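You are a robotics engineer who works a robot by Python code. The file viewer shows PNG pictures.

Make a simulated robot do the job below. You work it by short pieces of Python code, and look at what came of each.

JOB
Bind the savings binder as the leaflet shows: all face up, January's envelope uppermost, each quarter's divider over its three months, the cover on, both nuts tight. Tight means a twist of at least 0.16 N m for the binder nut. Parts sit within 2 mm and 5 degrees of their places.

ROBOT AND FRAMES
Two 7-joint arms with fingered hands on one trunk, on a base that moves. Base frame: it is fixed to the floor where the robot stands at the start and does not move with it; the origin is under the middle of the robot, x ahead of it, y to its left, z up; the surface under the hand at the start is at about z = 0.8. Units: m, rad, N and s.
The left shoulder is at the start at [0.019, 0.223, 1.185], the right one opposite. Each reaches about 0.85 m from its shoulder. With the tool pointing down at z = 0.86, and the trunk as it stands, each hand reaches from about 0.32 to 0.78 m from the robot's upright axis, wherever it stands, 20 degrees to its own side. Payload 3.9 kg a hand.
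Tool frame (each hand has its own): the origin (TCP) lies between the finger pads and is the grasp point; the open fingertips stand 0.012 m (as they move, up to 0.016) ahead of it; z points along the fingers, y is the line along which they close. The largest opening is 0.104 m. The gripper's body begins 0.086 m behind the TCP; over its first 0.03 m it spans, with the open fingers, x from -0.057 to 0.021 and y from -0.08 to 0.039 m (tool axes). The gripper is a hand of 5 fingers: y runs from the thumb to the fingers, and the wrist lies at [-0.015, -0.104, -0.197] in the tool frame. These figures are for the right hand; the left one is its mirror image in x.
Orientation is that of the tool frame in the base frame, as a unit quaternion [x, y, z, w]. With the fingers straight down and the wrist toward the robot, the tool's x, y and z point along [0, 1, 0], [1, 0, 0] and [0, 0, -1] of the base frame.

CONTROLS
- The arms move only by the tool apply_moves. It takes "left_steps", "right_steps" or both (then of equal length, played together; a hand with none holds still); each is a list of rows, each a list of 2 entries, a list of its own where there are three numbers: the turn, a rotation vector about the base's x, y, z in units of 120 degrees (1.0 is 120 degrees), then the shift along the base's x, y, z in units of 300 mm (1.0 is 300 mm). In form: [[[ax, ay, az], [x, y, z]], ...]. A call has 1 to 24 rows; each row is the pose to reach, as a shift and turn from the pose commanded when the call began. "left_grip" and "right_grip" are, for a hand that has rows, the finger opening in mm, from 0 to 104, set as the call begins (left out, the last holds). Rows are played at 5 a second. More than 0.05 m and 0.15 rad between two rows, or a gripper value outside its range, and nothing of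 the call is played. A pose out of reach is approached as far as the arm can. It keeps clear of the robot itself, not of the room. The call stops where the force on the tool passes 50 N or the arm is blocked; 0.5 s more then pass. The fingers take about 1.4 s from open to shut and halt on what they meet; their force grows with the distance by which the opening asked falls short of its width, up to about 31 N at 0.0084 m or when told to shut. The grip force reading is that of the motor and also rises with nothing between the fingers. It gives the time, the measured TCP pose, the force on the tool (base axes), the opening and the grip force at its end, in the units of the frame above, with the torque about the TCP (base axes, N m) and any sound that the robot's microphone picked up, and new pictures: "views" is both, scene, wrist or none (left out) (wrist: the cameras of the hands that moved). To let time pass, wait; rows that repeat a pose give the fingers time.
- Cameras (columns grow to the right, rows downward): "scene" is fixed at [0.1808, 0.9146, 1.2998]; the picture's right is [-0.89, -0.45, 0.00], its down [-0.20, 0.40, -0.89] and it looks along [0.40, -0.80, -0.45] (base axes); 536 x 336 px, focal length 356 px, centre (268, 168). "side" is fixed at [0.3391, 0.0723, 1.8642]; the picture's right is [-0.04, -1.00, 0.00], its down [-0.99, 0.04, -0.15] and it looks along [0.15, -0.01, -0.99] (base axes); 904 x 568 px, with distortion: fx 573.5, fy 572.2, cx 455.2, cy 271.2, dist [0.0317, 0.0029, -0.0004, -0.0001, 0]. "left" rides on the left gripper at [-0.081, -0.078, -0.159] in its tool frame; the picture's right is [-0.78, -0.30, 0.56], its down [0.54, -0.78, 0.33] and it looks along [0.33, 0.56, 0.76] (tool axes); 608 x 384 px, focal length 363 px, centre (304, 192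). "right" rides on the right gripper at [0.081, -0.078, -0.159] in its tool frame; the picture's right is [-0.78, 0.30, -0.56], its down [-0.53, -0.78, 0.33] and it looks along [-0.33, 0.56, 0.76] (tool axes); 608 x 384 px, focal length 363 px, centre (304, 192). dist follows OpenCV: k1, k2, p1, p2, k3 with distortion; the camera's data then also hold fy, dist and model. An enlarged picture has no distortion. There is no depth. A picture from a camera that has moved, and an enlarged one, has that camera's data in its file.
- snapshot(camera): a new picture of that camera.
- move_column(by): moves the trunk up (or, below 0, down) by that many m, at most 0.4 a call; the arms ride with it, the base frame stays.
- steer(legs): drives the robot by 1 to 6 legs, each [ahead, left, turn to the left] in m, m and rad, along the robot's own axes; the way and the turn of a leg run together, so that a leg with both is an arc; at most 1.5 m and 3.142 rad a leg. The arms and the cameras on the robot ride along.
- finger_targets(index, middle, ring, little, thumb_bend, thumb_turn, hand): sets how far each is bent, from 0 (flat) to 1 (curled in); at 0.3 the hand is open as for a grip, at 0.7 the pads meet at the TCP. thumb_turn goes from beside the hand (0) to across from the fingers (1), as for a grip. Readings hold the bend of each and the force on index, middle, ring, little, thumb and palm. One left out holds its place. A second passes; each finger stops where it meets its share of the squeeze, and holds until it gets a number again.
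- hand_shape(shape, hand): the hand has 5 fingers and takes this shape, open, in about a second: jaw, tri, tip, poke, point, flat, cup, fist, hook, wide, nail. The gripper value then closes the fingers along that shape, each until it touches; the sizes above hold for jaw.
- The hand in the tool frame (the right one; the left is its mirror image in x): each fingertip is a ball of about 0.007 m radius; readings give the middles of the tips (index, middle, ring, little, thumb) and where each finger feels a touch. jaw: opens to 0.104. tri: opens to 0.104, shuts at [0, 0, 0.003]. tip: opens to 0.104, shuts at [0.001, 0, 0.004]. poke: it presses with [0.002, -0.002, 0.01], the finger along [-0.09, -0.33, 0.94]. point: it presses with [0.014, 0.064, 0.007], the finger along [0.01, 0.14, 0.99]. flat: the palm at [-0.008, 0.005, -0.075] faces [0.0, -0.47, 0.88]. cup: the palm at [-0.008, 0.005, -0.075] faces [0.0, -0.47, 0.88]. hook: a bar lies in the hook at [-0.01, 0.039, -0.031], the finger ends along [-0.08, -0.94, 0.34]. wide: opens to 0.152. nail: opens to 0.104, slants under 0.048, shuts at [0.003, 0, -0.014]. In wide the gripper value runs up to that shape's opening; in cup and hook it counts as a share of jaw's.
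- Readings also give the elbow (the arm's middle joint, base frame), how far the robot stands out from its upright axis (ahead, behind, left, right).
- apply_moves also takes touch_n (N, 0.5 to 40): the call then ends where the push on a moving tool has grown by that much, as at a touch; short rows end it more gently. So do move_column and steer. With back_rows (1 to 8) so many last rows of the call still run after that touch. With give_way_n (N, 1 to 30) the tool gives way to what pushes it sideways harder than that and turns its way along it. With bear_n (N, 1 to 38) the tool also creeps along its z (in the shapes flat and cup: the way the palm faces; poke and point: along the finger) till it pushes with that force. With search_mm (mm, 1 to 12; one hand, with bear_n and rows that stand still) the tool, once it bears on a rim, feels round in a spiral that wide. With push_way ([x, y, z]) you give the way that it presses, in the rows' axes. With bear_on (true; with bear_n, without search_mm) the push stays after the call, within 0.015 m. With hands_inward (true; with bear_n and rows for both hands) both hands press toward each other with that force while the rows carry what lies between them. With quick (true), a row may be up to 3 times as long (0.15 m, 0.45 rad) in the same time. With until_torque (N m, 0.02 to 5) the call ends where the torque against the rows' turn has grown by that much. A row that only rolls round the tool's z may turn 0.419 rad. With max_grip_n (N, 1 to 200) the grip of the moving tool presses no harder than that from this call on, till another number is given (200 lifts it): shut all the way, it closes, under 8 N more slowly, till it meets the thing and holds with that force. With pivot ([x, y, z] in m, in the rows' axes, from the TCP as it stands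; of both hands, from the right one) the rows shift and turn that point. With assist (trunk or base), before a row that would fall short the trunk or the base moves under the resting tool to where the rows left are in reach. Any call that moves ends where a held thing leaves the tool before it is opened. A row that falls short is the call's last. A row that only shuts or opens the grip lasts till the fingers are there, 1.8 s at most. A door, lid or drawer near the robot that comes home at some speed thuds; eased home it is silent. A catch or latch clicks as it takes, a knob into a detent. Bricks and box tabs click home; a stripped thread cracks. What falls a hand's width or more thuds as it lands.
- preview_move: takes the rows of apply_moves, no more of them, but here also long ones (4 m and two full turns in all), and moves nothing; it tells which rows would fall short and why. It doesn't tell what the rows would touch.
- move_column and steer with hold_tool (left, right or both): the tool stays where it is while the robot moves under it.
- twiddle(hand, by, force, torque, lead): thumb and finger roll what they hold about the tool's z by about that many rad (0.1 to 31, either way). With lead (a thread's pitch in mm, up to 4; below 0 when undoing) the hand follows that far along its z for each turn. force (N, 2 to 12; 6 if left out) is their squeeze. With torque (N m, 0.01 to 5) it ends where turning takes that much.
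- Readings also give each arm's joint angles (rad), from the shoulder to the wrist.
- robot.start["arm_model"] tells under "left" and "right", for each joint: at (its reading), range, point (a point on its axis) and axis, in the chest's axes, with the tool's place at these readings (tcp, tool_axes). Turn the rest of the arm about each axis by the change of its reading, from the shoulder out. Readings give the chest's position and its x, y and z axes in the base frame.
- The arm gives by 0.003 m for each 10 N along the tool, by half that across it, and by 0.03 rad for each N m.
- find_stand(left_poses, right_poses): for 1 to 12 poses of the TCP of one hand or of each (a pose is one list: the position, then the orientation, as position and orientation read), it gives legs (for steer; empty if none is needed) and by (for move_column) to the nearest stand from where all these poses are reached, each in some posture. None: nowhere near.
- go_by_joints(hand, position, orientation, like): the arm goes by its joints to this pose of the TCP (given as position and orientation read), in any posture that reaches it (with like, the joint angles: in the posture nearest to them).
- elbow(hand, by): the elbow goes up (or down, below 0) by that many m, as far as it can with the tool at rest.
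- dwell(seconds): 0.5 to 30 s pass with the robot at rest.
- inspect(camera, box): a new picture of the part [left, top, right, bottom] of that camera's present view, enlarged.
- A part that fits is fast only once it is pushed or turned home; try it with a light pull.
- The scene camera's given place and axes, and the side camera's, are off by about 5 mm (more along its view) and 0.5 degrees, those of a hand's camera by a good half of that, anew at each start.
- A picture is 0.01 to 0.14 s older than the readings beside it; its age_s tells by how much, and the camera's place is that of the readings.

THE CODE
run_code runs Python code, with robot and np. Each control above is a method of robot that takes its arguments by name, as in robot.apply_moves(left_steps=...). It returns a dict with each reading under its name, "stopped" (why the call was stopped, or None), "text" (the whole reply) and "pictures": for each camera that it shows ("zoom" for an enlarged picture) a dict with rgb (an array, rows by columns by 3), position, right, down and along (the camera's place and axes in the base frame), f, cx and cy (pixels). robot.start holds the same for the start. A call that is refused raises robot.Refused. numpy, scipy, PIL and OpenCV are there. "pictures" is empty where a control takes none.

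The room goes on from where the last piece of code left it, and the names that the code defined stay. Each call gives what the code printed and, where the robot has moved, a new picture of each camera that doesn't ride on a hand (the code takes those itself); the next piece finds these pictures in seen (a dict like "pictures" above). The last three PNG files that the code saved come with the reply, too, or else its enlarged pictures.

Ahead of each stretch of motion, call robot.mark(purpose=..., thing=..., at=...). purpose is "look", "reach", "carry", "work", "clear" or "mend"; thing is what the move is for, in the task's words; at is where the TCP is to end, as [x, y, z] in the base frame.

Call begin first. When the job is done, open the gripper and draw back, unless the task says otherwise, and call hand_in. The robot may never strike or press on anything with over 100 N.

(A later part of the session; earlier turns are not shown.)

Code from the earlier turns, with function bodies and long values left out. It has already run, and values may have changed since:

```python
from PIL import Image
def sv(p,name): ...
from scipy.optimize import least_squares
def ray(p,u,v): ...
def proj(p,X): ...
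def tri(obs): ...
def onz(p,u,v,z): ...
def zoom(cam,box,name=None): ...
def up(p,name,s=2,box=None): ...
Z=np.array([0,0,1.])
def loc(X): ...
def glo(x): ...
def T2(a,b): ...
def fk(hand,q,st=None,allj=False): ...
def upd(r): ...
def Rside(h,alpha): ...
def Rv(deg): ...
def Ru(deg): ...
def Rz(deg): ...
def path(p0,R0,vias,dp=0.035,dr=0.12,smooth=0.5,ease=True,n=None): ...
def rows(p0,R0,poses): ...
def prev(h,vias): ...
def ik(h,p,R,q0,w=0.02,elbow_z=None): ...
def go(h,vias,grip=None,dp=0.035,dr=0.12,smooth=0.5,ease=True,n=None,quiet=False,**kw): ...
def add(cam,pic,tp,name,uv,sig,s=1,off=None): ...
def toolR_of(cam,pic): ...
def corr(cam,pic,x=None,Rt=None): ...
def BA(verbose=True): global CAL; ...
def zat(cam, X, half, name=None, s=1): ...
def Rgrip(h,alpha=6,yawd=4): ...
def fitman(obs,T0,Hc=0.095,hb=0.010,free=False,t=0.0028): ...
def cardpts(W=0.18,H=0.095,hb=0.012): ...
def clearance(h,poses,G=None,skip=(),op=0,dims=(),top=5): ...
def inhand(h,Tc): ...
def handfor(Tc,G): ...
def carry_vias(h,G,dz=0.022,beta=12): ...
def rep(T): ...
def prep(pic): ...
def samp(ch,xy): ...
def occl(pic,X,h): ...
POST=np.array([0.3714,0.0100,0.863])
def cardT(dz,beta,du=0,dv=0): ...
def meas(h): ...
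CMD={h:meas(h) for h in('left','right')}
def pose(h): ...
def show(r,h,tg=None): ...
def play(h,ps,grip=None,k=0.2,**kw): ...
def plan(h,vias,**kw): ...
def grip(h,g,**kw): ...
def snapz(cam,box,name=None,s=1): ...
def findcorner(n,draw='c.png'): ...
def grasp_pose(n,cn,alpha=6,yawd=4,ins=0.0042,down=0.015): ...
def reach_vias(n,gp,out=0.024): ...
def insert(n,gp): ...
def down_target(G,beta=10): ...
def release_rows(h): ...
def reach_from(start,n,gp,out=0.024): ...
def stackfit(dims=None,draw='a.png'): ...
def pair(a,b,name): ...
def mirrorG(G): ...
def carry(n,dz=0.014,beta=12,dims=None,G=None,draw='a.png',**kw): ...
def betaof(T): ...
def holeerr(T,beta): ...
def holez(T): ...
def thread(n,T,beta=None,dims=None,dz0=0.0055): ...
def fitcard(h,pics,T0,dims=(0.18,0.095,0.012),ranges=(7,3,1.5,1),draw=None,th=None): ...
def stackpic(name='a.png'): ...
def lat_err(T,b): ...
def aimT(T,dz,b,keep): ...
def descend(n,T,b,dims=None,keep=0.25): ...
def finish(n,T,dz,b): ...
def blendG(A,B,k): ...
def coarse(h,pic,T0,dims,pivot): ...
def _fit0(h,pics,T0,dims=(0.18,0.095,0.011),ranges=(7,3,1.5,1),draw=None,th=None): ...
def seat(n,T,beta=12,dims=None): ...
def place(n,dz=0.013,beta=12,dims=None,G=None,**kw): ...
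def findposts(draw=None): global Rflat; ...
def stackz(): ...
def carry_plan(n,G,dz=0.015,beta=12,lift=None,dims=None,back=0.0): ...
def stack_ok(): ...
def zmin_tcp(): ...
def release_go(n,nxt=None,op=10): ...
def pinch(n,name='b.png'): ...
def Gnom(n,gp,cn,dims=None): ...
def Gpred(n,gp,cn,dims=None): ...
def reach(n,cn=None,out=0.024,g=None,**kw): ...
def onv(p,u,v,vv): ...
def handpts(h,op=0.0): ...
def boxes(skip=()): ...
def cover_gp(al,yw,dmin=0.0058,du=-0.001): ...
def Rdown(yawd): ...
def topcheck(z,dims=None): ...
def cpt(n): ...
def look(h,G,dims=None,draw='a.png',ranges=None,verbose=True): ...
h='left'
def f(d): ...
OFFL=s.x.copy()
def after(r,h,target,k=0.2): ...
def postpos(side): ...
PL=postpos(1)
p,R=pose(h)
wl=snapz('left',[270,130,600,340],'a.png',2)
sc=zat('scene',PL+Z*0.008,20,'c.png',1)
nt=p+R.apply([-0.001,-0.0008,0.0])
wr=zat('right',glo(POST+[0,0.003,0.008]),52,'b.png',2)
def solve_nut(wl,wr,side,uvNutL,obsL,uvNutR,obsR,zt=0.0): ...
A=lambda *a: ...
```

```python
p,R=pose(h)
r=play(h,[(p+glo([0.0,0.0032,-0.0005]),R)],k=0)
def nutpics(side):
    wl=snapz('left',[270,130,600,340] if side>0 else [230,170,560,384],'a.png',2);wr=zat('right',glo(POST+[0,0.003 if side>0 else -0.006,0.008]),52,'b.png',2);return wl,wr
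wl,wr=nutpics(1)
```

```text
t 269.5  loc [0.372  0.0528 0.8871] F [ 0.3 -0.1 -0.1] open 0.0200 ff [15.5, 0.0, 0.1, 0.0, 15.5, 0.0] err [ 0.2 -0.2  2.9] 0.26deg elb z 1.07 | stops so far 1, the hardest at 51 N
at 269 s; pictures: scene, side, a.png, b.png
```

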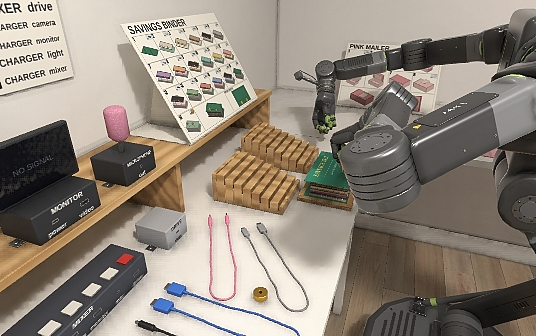

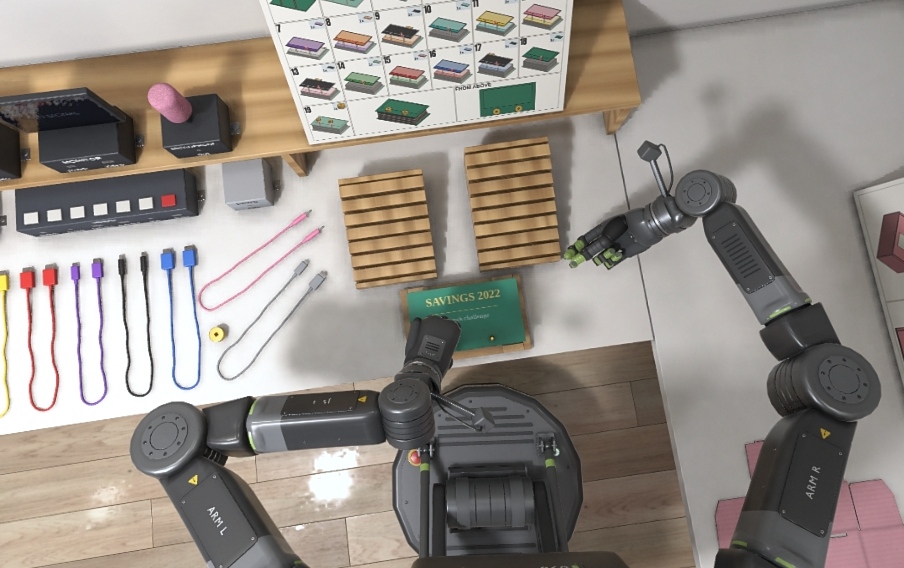

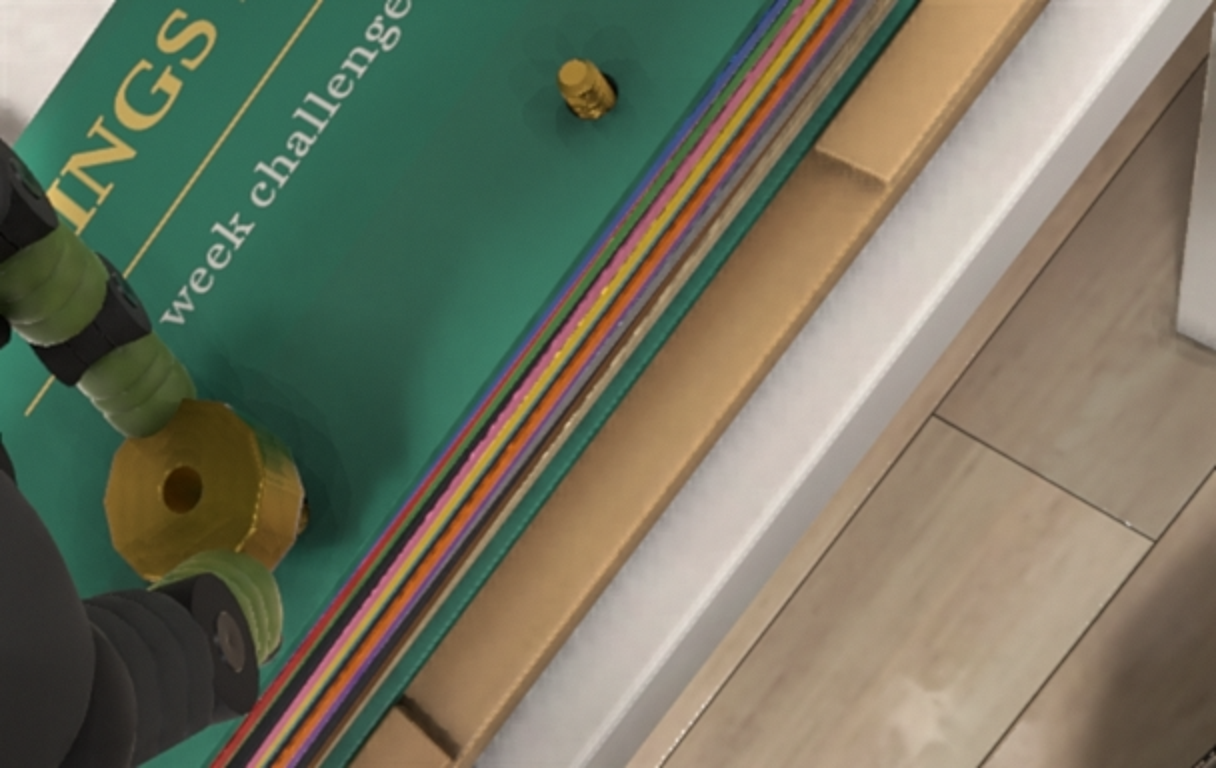

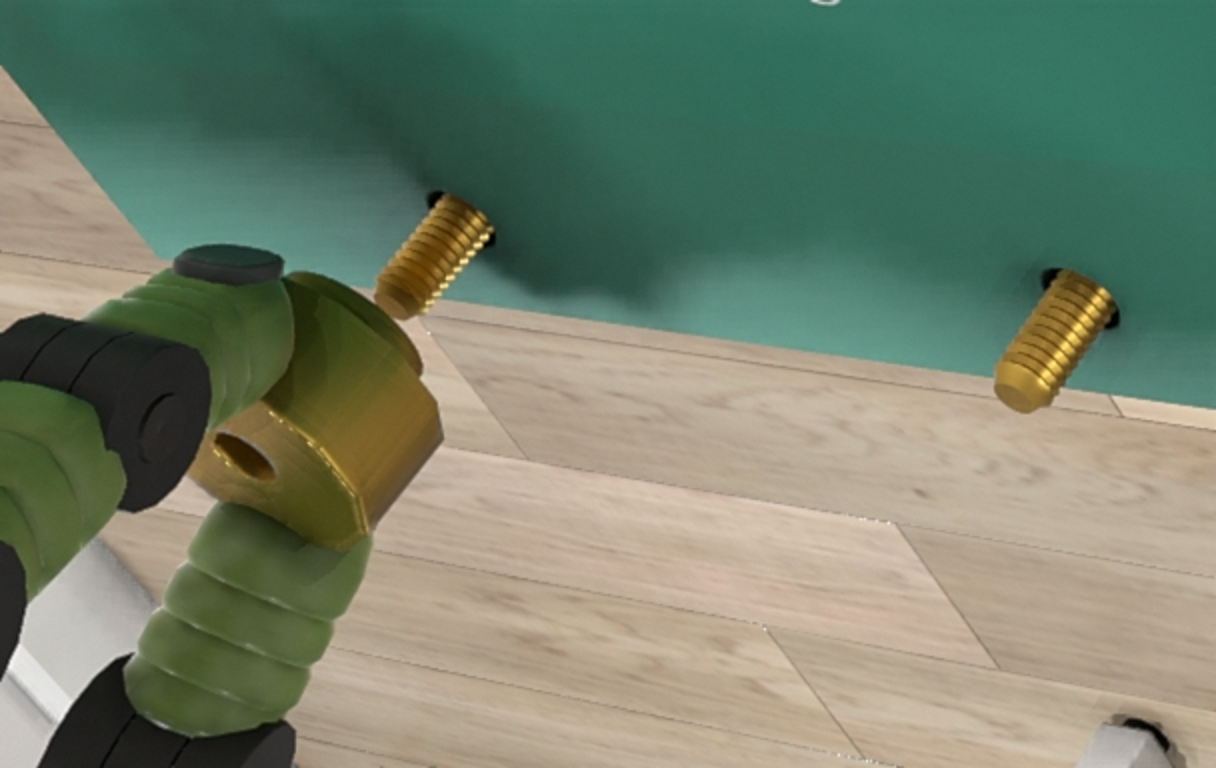

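```python
RO=[(postpos(-1),A(1021,395),1),(postpos(1),A(396,304),1),(postpos(1)-Z*0.0115,A(464,219),3),(postpos(-1)-Z*0.0115,A(1083,297),3)]
n=solve_nut(wl,wr,1,A(182,490),[(postpos(-1),A(573,73))],A(245,456),RO)
e=(n-postpos(1))*[1,1,0]
p,R=pose(h)
robot.mark(purpose='carry',thing='first binder nut',at=list(p-e-Z*0.006))
r=play(h,[(p-e*0.65-Z*0.0015,R)],k=0)
wl=snapz('left',[270,130,600,340]);wr=zat('right',glo(POST+[0,0.003,0.008]),52)
Image.fromarray(np.concatenate([np.asarray(wl['rgb']),np.asarray(wr['rgb'])],1).astype(np.uint8)).save('a.png')
```

```text
nut in tool [-1.2 -0.8 -0. ] hand off [ 2.  -0.6 -1.4] nut top - post tip [ 0.8  1.5 18.7] res [ 0.1 -0.  -0.9  0.9 -0.2 -0.3  1.7 -1.5  1.6 -1.   0.1  0.1  0.5 -0.1 -0.3  0.4  0.3 -0.3  0.2]
t 269.9  loc [0.3726 0.0505 0.8856] F [-0.8  0.9 -0.2] open 0.0200 ff [15.5, 0.0, 0.0, 0.0, 15.5, 0.0] err [ 1.5 -1.5  2.9] 0.26deg elb z 1.07 | stops so far 1, the hardest at 51 N
at 270 s; pictures: scene, side, a.png
```

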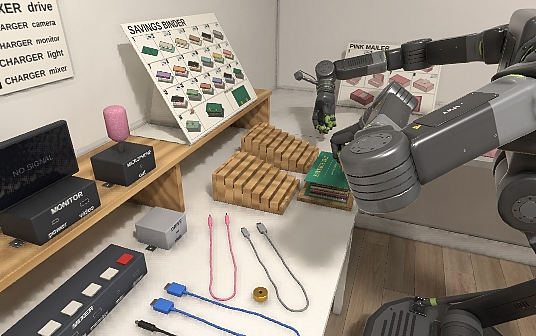

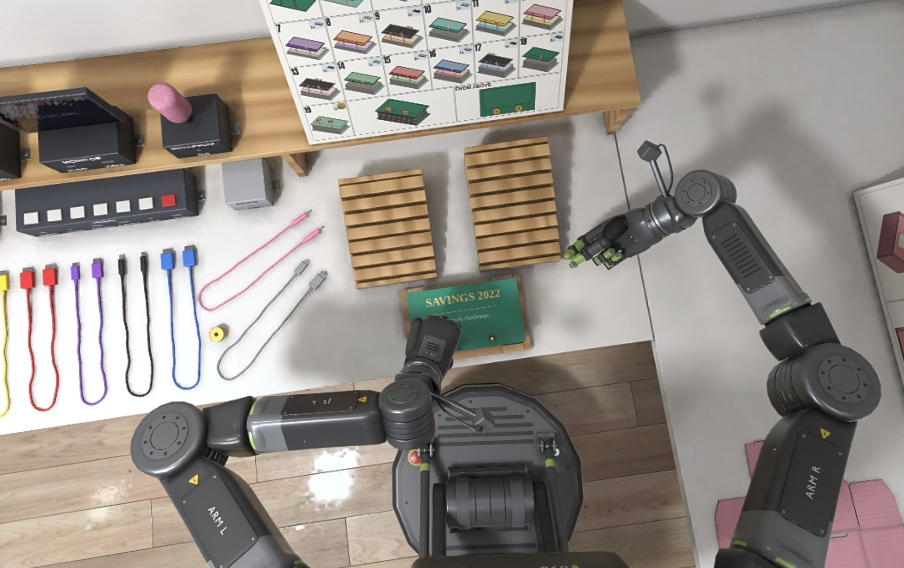

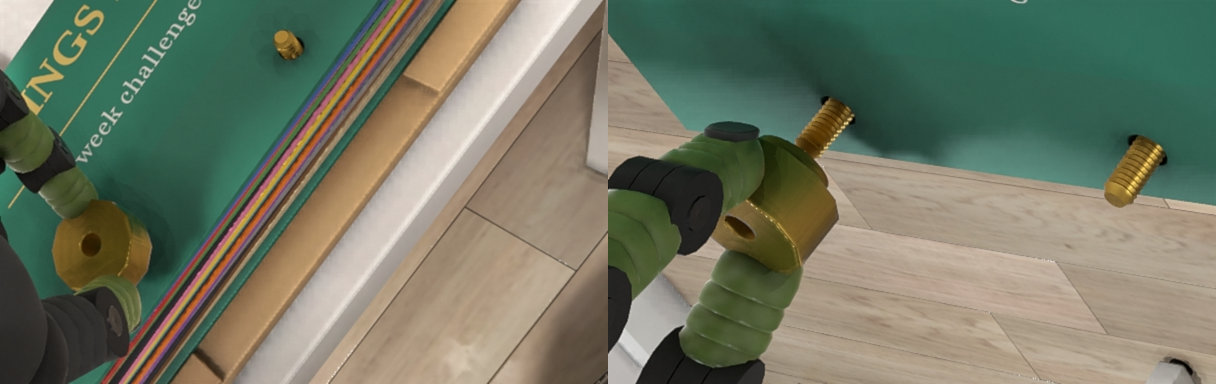

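```python
n=solve_nut(wl,wr,1,A(182,490),[(postpos(-1),np.array([283,37.5]))],np.array([131,227.5]),RO)
e=(n-postpos(1))*[1,1,0];p,R=pose(h);z0=meas(h)[0][2]
r=play(h,[(p-e*0.5-Z*a,R) for a in(0.0015,0.003,0.0045,0.006,0.0075,0.009)],k=0,touch_n=2.5);print('sank',z0-meas(h)[0][2],r.get('left_touch'))
def two(side,name='a.png'):
    wl=snapz('left',[270,130,600,340] if side>0 else [230,170,560,384]);wr=zat('right',glo(POST+[0,0.003 if side>0 else -0.006,0.008]),52)
    Image.fromarray(np.concatenate([np.asarray(wl['rgb']),np.asarray(wr['rgb'])],1).astype(np.uint8)).save(name);return wl,wr
wl,wr=two(1)
```

```text
nut in tool [-1.1 -1.5 -0. ] hand off [ 2.9 -0.8 -1. ] nut top - post tip [ 0.3  0.6 18.1] res [-1.1  0.  -0.9  1.   0.4 -0.1  1.8 -1.4  1.6 -1.  -0.6 -0.3  0.7 -0.1 -0.3  0.6  0.2 -0.2 -0.7]
t 271.9 stopped in row 6 (left hand): the force on the tool changed by as much as was asked; the commanded pose now lies on the row's line, as far along as the tool got loc [0.3717 0.0499 0.8772] F [-0.2  1.1 -1.6] open 0.0199 ff [15.0, 0.0, 0.0, 0.0, 15.4, 0.0] err [ 0.7 -1.8  3.5] 0.26deg elb z 1.06 | stops so far 1, the hardest at 51 N | stopped in row 6 (left hand) the force on the tool changed by as much as was asked; the commanded pose now lies on the row's line, as far along as the tool got
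   !! pose reset stopped in row 6 (left hand): the force on the tool changed by as much as was asked; the commanded pose now lies on the row's line, as far along as the tool got [ 0.9 -0.8 -0.7]
sank 0.008400000000000074 [[0.0008, 0.0122, 0.0047], None, None, None, [0.0002, -0.0125, 0.003]]
at 272 s; pictures: scene, side, a.png
```

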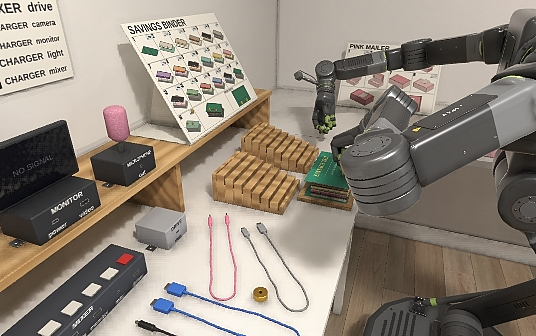

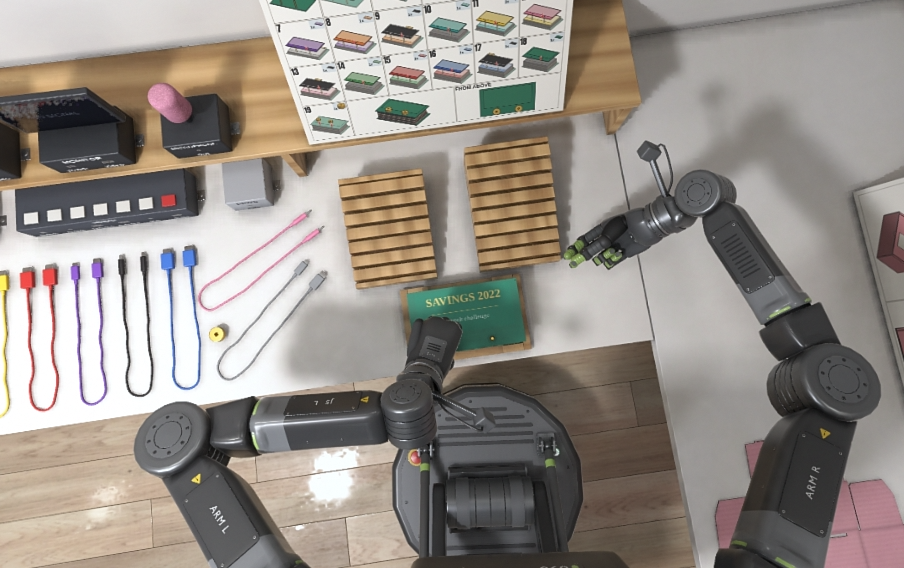

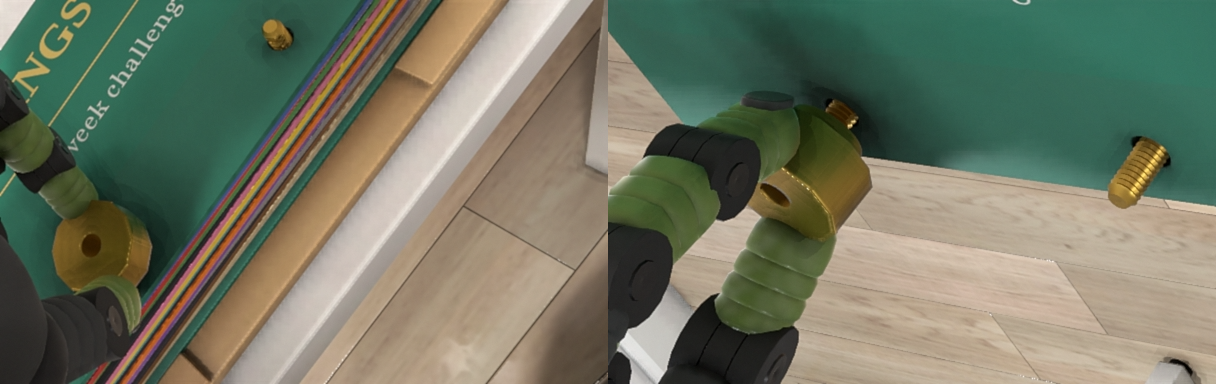

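```python
robot.mark(purpose='work',thing='first binder nut',at=list(pose(h)[0]-Z*0.006))
z0=meas(h)[0][2]
r=upd(robot.apply_moves(left_steps=[[[0,0,0],[0,0,0]]]*3,bear_n=3));show(r,h);print('sank',z0-meas(h)[0][2],r['left_torque'])
print([l for l in r['text'].split('\n') if not l.startswith(('left_','right','chest','robot','trunk','stands','time'))])
wl,wr=two(1)
```

```text
t 272.9  loc [0.3715 0.0497 0.8774] F [-0.6  1.3  3.3] open 0.0200 ff [15.2, 0.0, 0.0, 0.2, 16.3, 0.0] elb z 1.06 | stops so far 1, the hardest at 51 N
sank -0.00019999999999997797 [-0.01, -0.03, -0.02]
["left joints allow a turn about the tool's z of: [4.189, -1.571]", 'stops so far: 1, the hardest at 51 N']
at 273 s; pictures: scene, side, a.png
```

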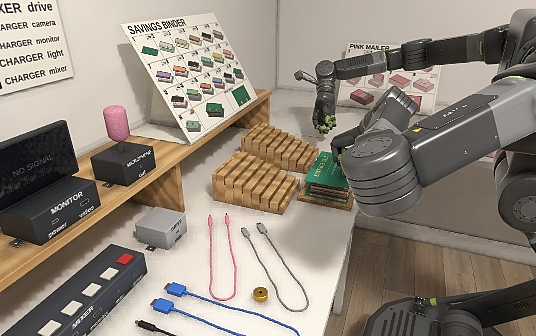

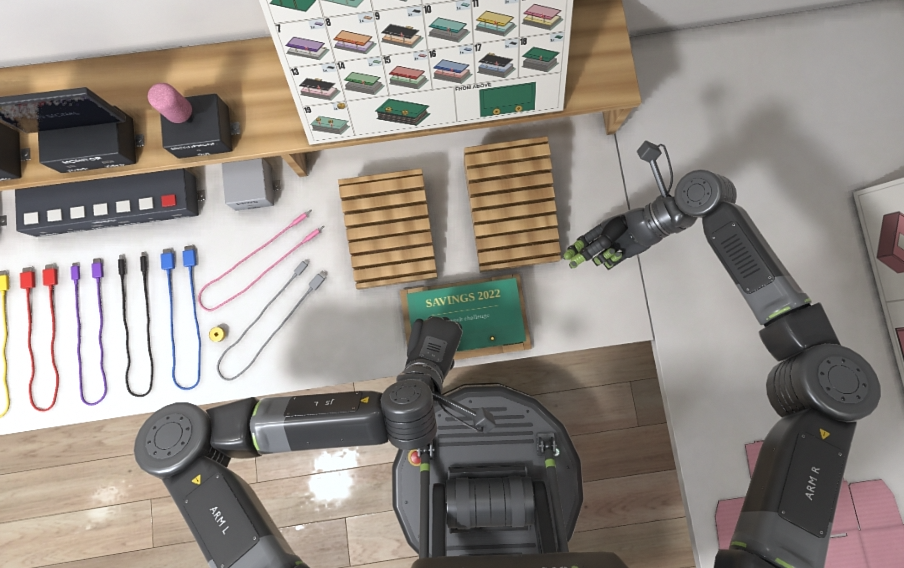

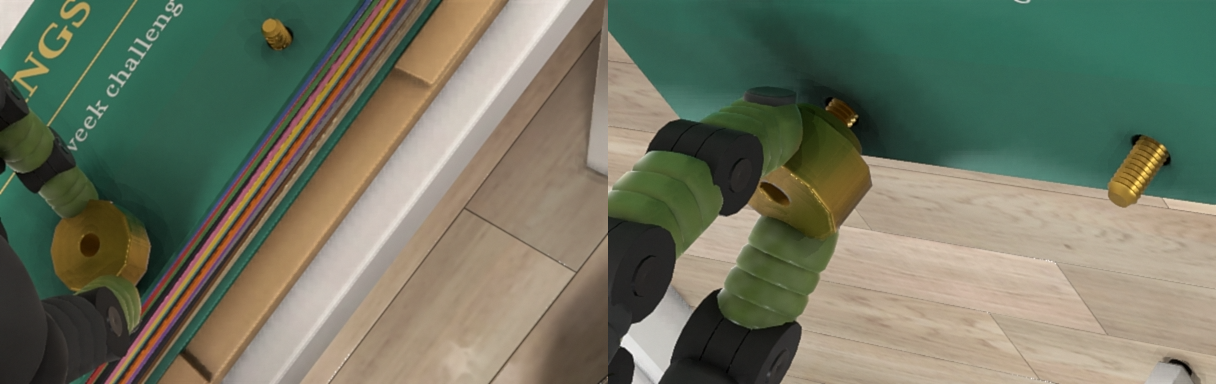

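```python
def tw(by,**kw):
    z0=meas(h)[0][2];r=upd(robot.twiddle(hand='left',by=by,**kw));show(r,h);print('sank',round(z0-meas(h)[0][2],4),'torque',r['left_torque'],r['left_fingertips'][0],r['left_fingertips'][4]);CMD[h]=(meas(h)[0]+OFFL,meas(h)[1]);return r
r=tw(6.3,lead=1.0,torque=0.2)
wl,wr=two(1)
```

```text
t 295.3  loc [0.3716 0.0484 0.8744] F [ 0.3 -0.  -0.1] open 0.0312 ff [0.0, 0.1, 0.1, 0.0, 0.0, 0.0] elb z 1.06 | stops so far 1, the hardest at 51 N | fingers rolled 6.266 | strokes 11
sank 0.003 torque [0.02, -0.02, -0.02] [-0.0013, 0.0205, 0.0036] [0.0016, -0.0218, 0.0028]
at 295 s; pictures: scene, side, a.png
```

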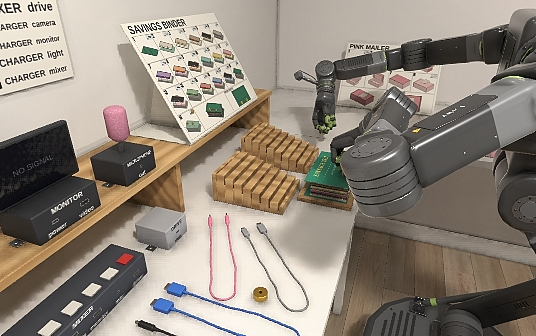

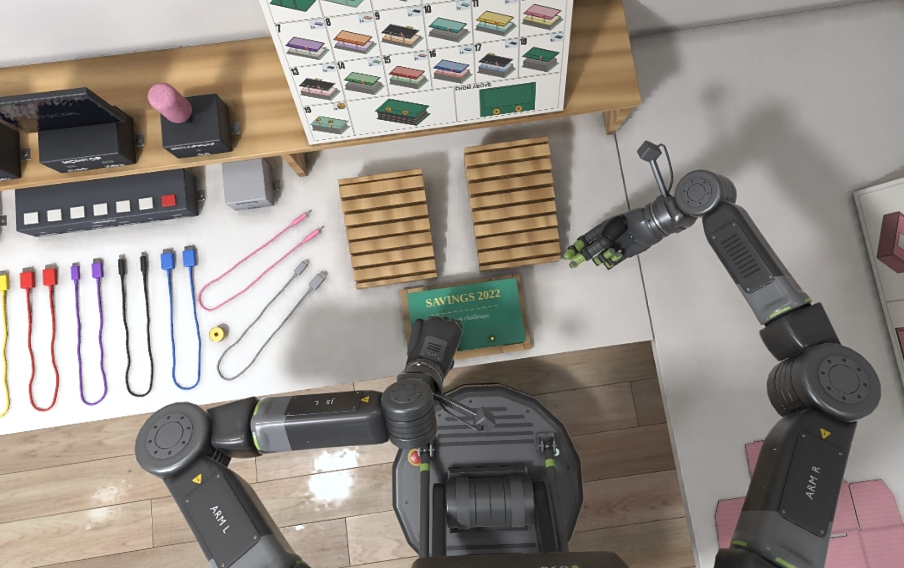

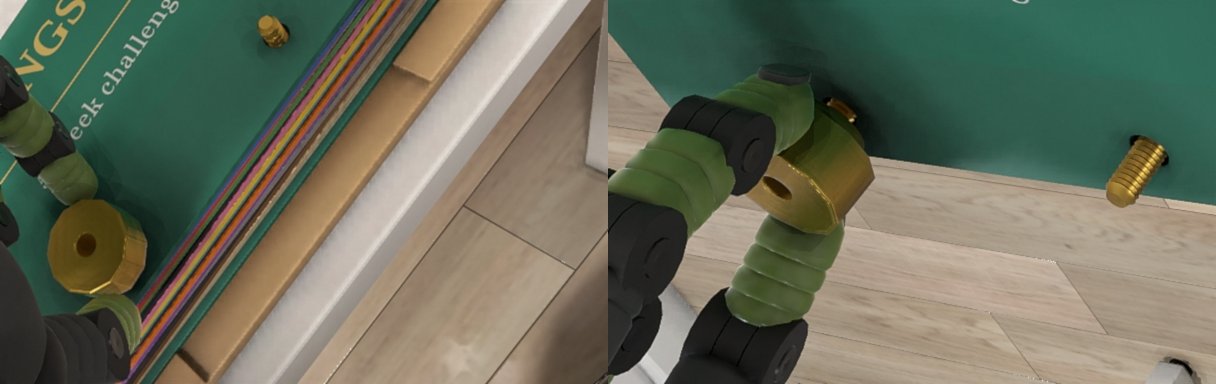

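```python
import inspect as _i
two(1)
```

```text
at 295 s; pictures: a.png
```

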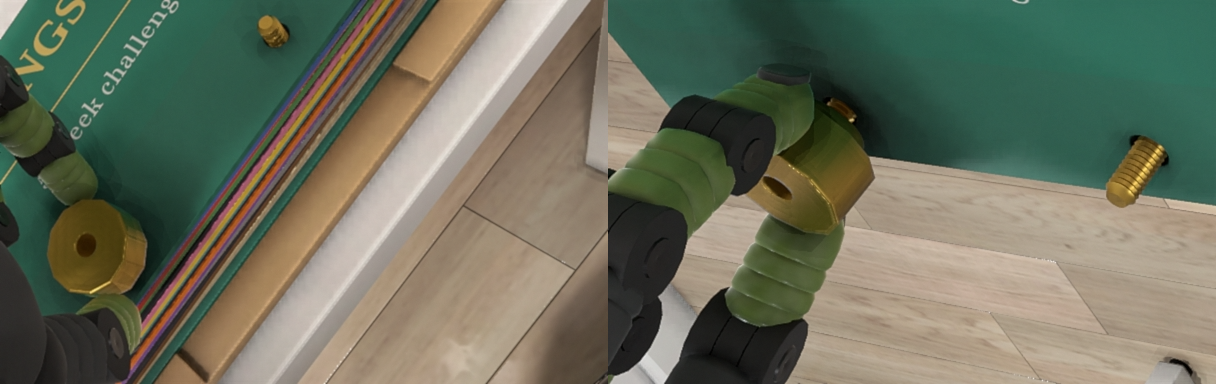

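```python
robot.mark(purpose='work',thing='binder nut',at=[float(x) for x in pose(h)[0]-Z*0.002])
r=tw(31,lead=0.6,torque=0.2)
print(r['text'][:900])
wl,wr=two(1)
```

```text
t 357.4  loc [0.3719 0.0511 0.8718] F [-0.2 -0.8  0.5] open 0.0240 ff [0.0, 0.1, 0.1, 0.0, 0.0, 0.0] elb z 1.06 | stops so far 1, the hardest at 51 N | fingers rolled 19.583 | strokes 30
sank 0.0026 torque [0.02, -0.04, -0.01] [-0.0082, 0.0199, 0.0051] [0.0076, -0.0198, 0.0032]
time_s: 357.4
left_position: [0.3647, 0.0889, 0.8718]
left_orientation: [0.814, 0.58, 0.001, 0.001]
left_force: [-0.1, -0.8, 0.5]
left_mean force: [0.2, -0.09, 0.88]
left_torque: [0.02, -0.04, -0.01]
left_opening: 0.024
left_grip_force: 0.1
left_shape: tip
left_bend: [0.59, 0.95, 0.97, 0.98, 0.63, 1.0]
left_finger forces: [0.0, 0.1, 0.1, 0.0, 0.0, 0.0]
left_fingertips: [[-0.0082, 0.0199, 0.0051], [0.0078, -0.0032, -0.0509], [0.0255, -0.0063, -0.0589], [0.0359, -0.0072, -0.0647], [0.0076, -0.0198, 0.0032]]
left_joint angles: [1.073, 0.777, -1.464, 2.332, 0.504, -1.393, 1.227]
left_elbow: [0.2358, 0.4351, 1.0637]
right_position: [0.5002, -0.1339, 0.9072]
right_orientation: [0.688, 0.29, -0.12, -0.655]
right_force: [-0.3, 0.1, 0.3]
right_mean force: [0.05, 0.01, -0.06]
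right_torque: [0.02, 0.0, 0.0]
right_opening: 0.0117
right_grip_force: 0.0
right_shape: tri
right_bend: [0.65, 0.66, 0.95,
at 358 s; pictures: scene, side, a.png
```

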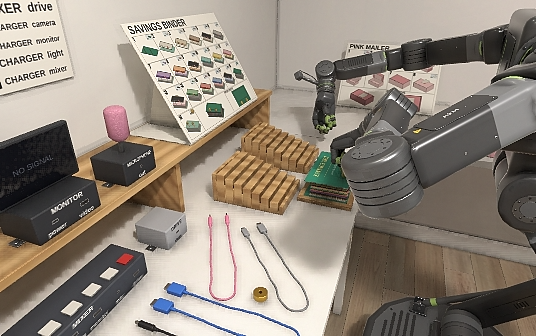

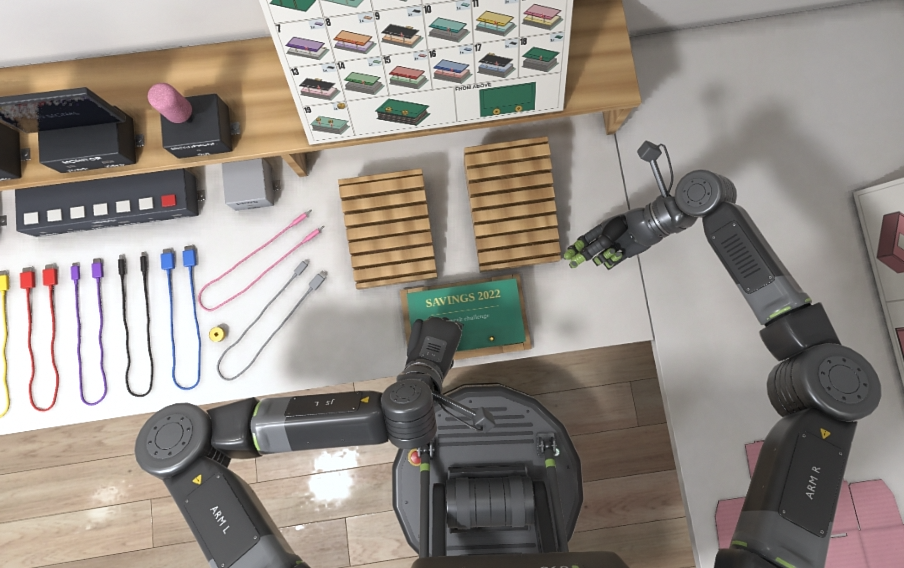

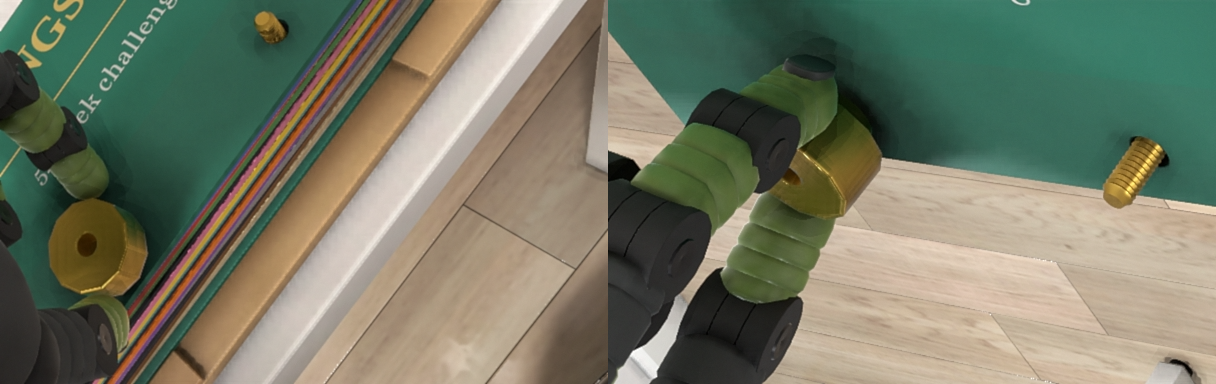

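```python
robot.mark(purpose='work',thing='binder nut',at=[float(x) for x in pose(h)[0]-Z*0.001])
r=tw(31,lead=0.2,torque=0.2)
print(r['text'][900:])
wl,wr=two(1)
```

```text
t 409.1 the grip shut on nothing loc [0.3704 0.0483 0.8817] F [-0.2 -0.7 -0.2] open 0.0042 ff [8.8, 0.0, 0.0, 0.1, 7.8, 0.0] elb z 1.11 | stops so far 1, the hardest at 51 N | fingers rolled 11.222 | strokes 19
sank -0.0099 torque [0.0, -0.03, 0.04] [-0.0008, 0.0074, 0.0056] [0.0001, -0.013, 0.0027]
0.0117
right_grip_force: 0.1
right_shape: tri
right_bend: [0.65, 0.66, 0.95, 0.96, 0.65, 1.0]
right_finger forces: [0.1, 0.0, 0.1, 0.0, 0.0, 0.0]
right_fingertips: [[0.0086, 0.0129, 0.0044], [-0.0091, 0.0131, 0.0042], [-0.0248, -0.007, -0.056], [-0.0364, -0.0082, -0.0622], [-0.0011, -0.014, 0.0026]]
right_joint angles: [1.307, 0.613, -1.524, 0.969, 2.278, -1.438, 1.073]
right_elbow: [0.2884, -0.394, 1.1024]
trunk travel left (down, up): [-0.299, 0.093]
robot x, y, heading: [-0.0012, 0.0006, 0.005]
stands out: [0.618, 0.368, 0.513, 0.458]
chest position: [-0.0177, 0.0002, 1.1842]
chest axes: [[0.9994, -0.0003, -0.0342], [0.0003, 1.0, 0.0002], [0.0342, -0.0002, 0.9994]]
stops so far: 1, the hardest at 51 N
fingers rolled: 11.222
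strokes: 19
stopped: the grip shut on nothing
at 409 s; pictures: scene, side, a.png
```

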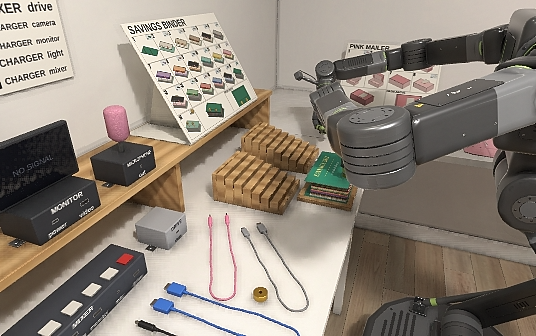

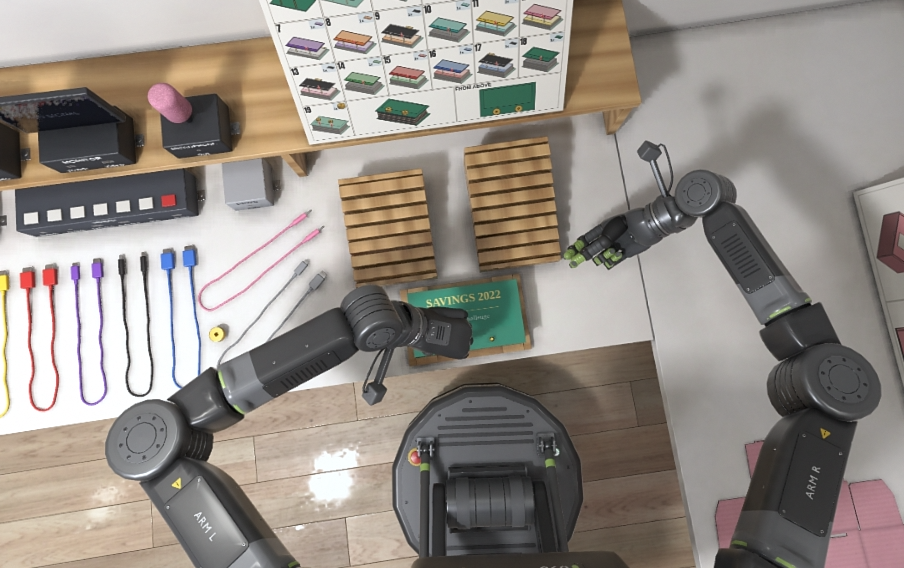

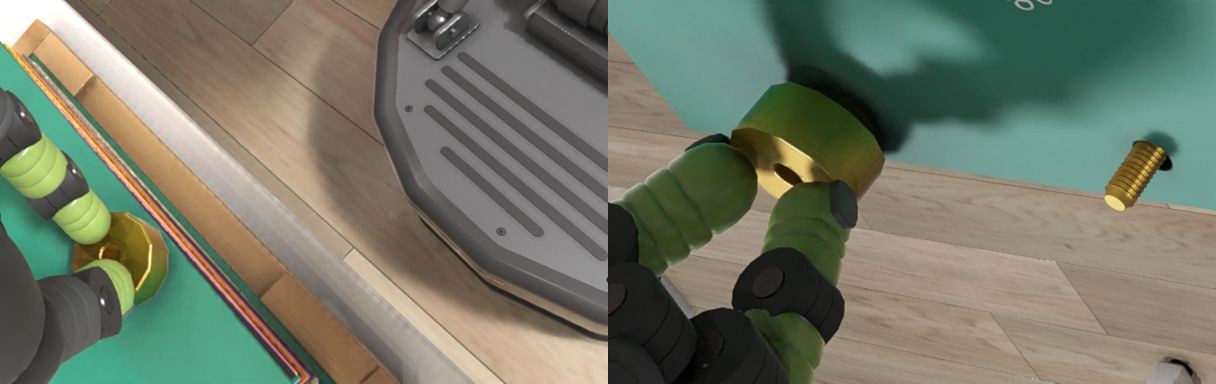

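```python
print(r['text'][:900])
p,R=meas(h);print(loc(p),(R*Rdown(0).inv()).as_rotvec(degrees=True))
a=zat('right',glo(POST+[0,0.03,-0.002]),35,'a.png',2)
b=zat('scene',glo(POST+[0,0.0,-0.005]),24,'b.png',2)
c=zat('left',postpos(1),60,'c.png',2)
```

```text
time_s: 409.1
left_position: [0.3635, 0.086, 0.8817]
left_orientation: [0.995, -0.097, -0.002, 0.0]
left_force: [-0.1, -0.7, -0.2]
left_mean force: [-0.4, -1.83, 0.48]
left_torque: [0.0, -0.03, 0.04]
left_opening: 0.0042
left_grip_force: 8.8
left_shape: tip
left_bend: [0.67, 1.0, 1.0, 1.0, 0.66, 1.0]
left_finger forces: [8.8, 0.0, 0.0, 0.1, 7.8, 0.0]
left_fingertips: [[-0.0008, 0.0074, 0.0056], [0.0098, -0.0037, -0.0579], [0.0247, -0.0057, -0.0656], [0.0374, -0.0047, -0.0713], [0.0001, -0.013, 0.0027]]
left_touch: [[-0.0031, 0.0107, 0.0125], -, -, -, [0.002, -0.0144, 0.0109]]
left_joint angles: [1.274, 0.813, -1.492, 1.925, 1.752, -1.009, -0.798]
left_elbow: [0.2486, 0.4484, 1.1057]
right_position: [0.5003, -0.1338, 0.9071]
right_orientation: [0.688, 0.29, -0.12, -0.655]
right_force: [-0.4, -0.4, -0.1]
right_mean force: [0.07, 0.16, -0.03]
right_torque: [0.0, 0.01, -0.02]
right_opening: 
[0.3704 0.0483 0.8817] [  -0.1977    0.1784 -107.0159]
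at 409 s; pictures: a.png, b.png, c.png
```

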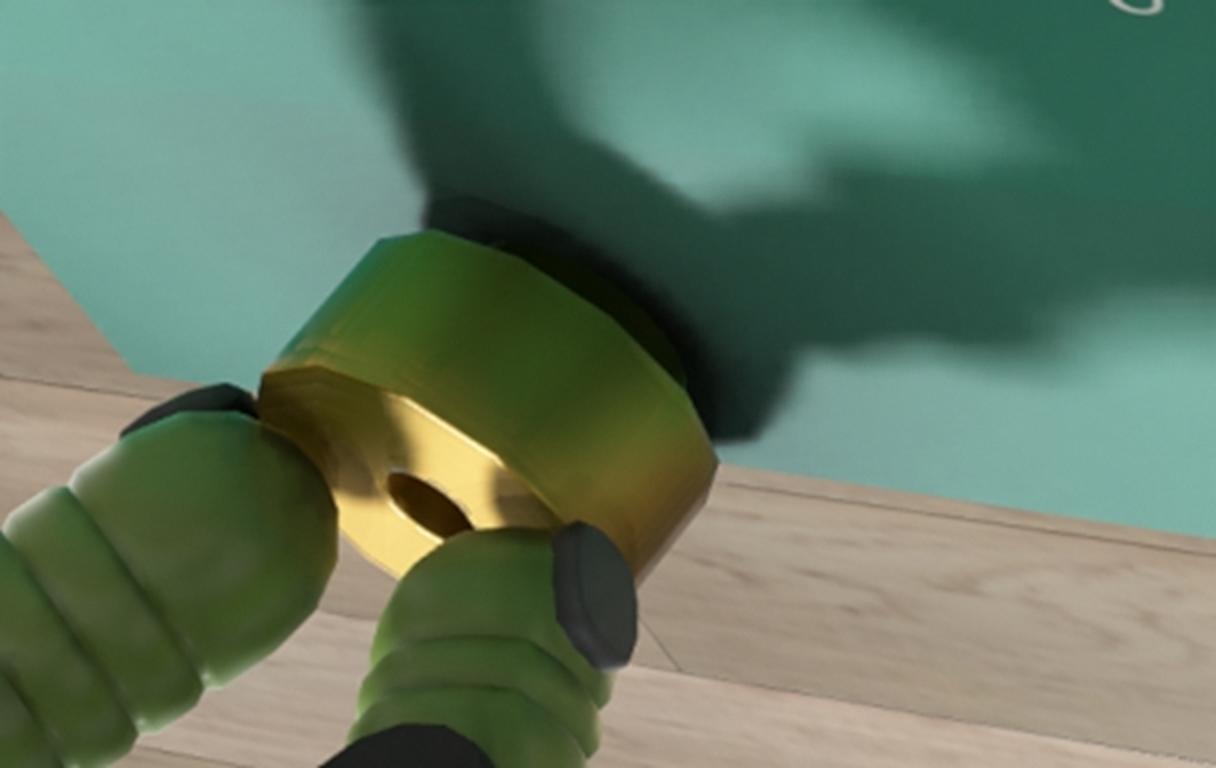

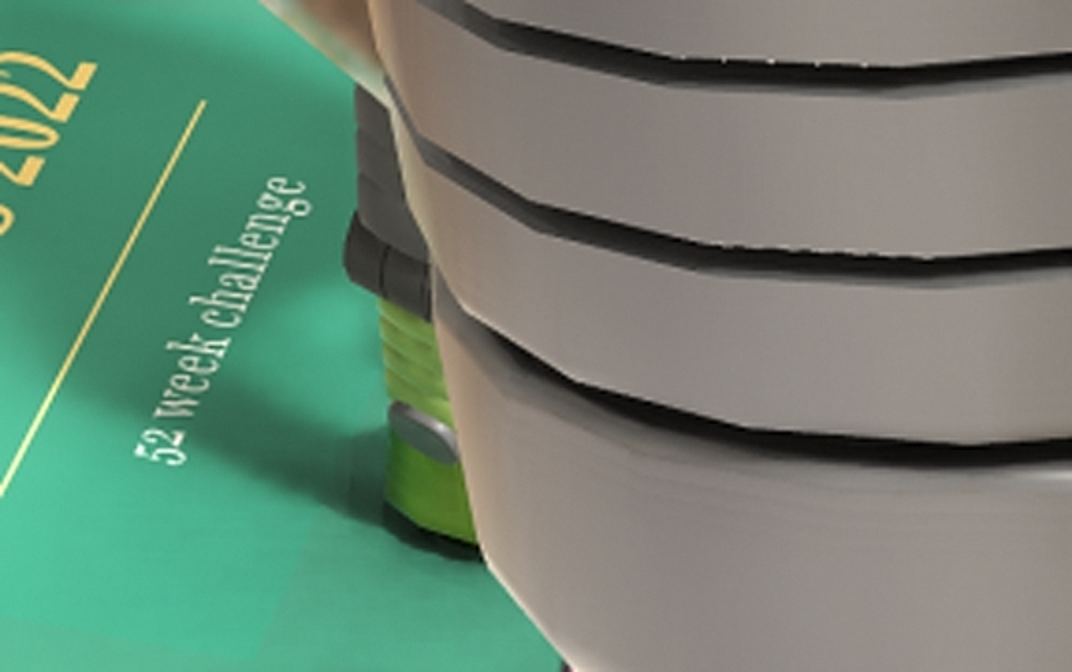

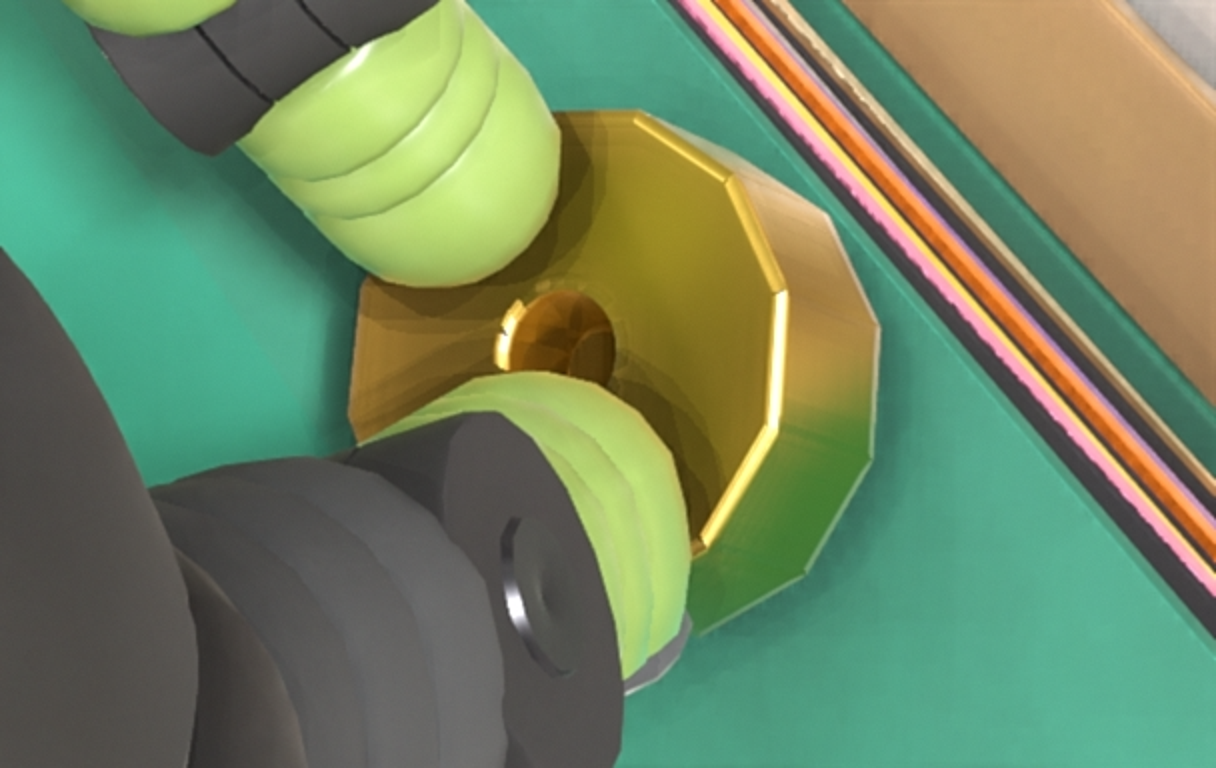

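```python
p,R=meas(h)
V2=np.array([(637,112),(730,178),(783,290),(775,428),(700,548),(350,412),(362,283)])/2
for zt in (0.0105,0.0117,0.013):
    P=np.array([onz(c,u,v,p[2]-zt) for u,v in V2]);L=np.array([loc(x) for x in P])
    s=least_squares(lambda x:np.linalg.norm(L[:,:2]-x[:2],axis=1)-x[2],[0.372,0.05,0.013])
    an=np.degrees(np.arctan2(L[:,1]-s.x[1],L[:,0]-s.x[0]))
    print(zt,s.x.round(4),(an%30).round(0),'in tool',(R.inv().apply(glo(np.r_[s.x[:2],p[2]-zt])-p)*1e3).round(1),'hole',loc(onz(c,558/2,352/2,p[2]-zt)))
print(loc(p),loc(postpos(1)),OFFL)
# nut top as the right camera sees it
for z in (0.865,0.866,0.867,0.868): print(z,proj(a,postpos(1)*[1,1,0]+Z*z)*2)
p0,R0=pose(h)
ps=[(p0-Z*0.011,Rz(-d)*R0) for d in (0,20,40,60,80,100)]
print(robot.preview_move(left_steps=rows(p0,R0,ps))['text'][:600])
```

```text
0.0105 [0.3697 0.0528 0.0132] [29. 29. 30. 30. 29. 29. 29.] in tool [-2.  -4.1 10.5] hole [0.3696 0.0527 0.8712]
0.0117 [0.37   0.0522 0.0133] [29. 29. 30. 30. 29. 29. 29.] in tool [-1.4 -3.6 11.7] hole [0.37  0.052 0.87 ]
0.013 [0.3704 0.0515 0.0134] [29. 29. 30. 30. 29. 29. 29.] in tool [-0.8 -3.  13. ] hole [0.3704 0.0513 0.8687]
[0.3704 0.0483 0.8817] [0.3717 0.0501 0.864 ] [ 0.0001  0.0009 -0.0042]
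0.865 [459.253 422.547]
0.866 [448.8063 434.931 ]
0.867 [438.3229 447.3584]
0.868 [427.8027 459.8295]
every row is in reach
left fingertips at the last pose, as now bent (base frame): [[0.357, 0.09, 0.866], [0.364, 0.076, 0.929], [0.36, 0.061, 0.937], [0.356, 0.049, 0.942], [0.377, 0.081, 0.868]]
at 409 s; pictures: scene, side
```

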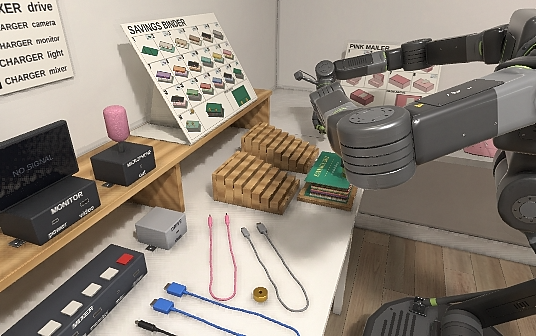

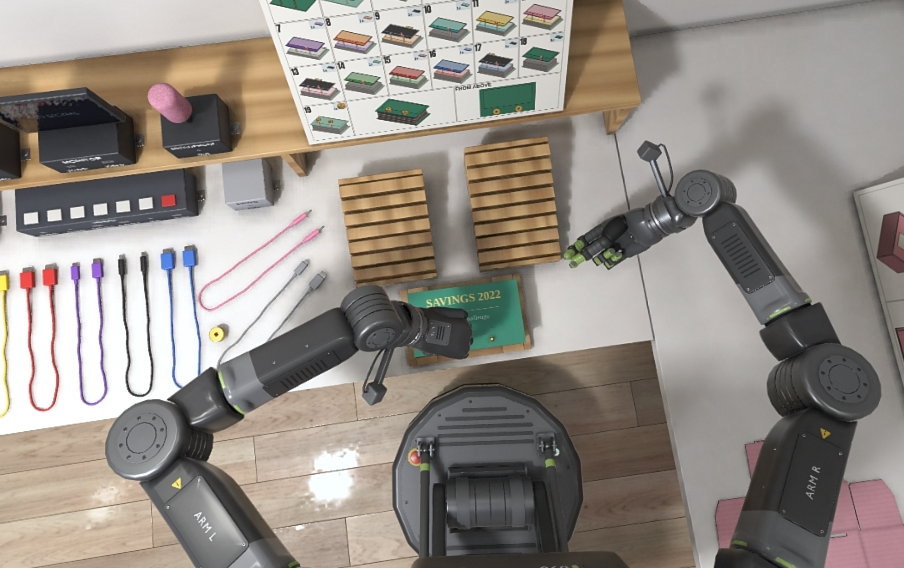

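```python
p0,R0=pose(h)
pc=p0+R0.apply([-0.0007,-0.0025,0])
Rg=Rdown(-106)
robot.mark(purpose='mend',thing='binder nut',at=[float(x) for x in pc-Z*0.013])
ps=[(p0,R0),(p0+(pc-p0)*0.5,R0),(pc,Rg)]+[(pc-Z*d,Rg) for d in (0.003,0.007,0.011,0.013)]
r=play(h,ps,38,touch_n=4)
print(r['left_fingertips'][0],r['left_fingertips'][4])
wl,wr=two(1)
```

```text
t 411.6  loc [0.3713 0.0514 0.8695] F [ 0.6 -0.1  0.4] open 0.0393 ff [0.5, 0.0, 0.1, 0.1, 0.0, 0.1] err [ 0.6 -0.4  5. ] 0.26deg elb z 1.10 | stops so far 1, the hardest at 51 N
[-0.0002, 0.0268, 0.0042] [0.0002, -0.0272, 0.0023]
at 412 s; pictures: scene, side, a.png
```

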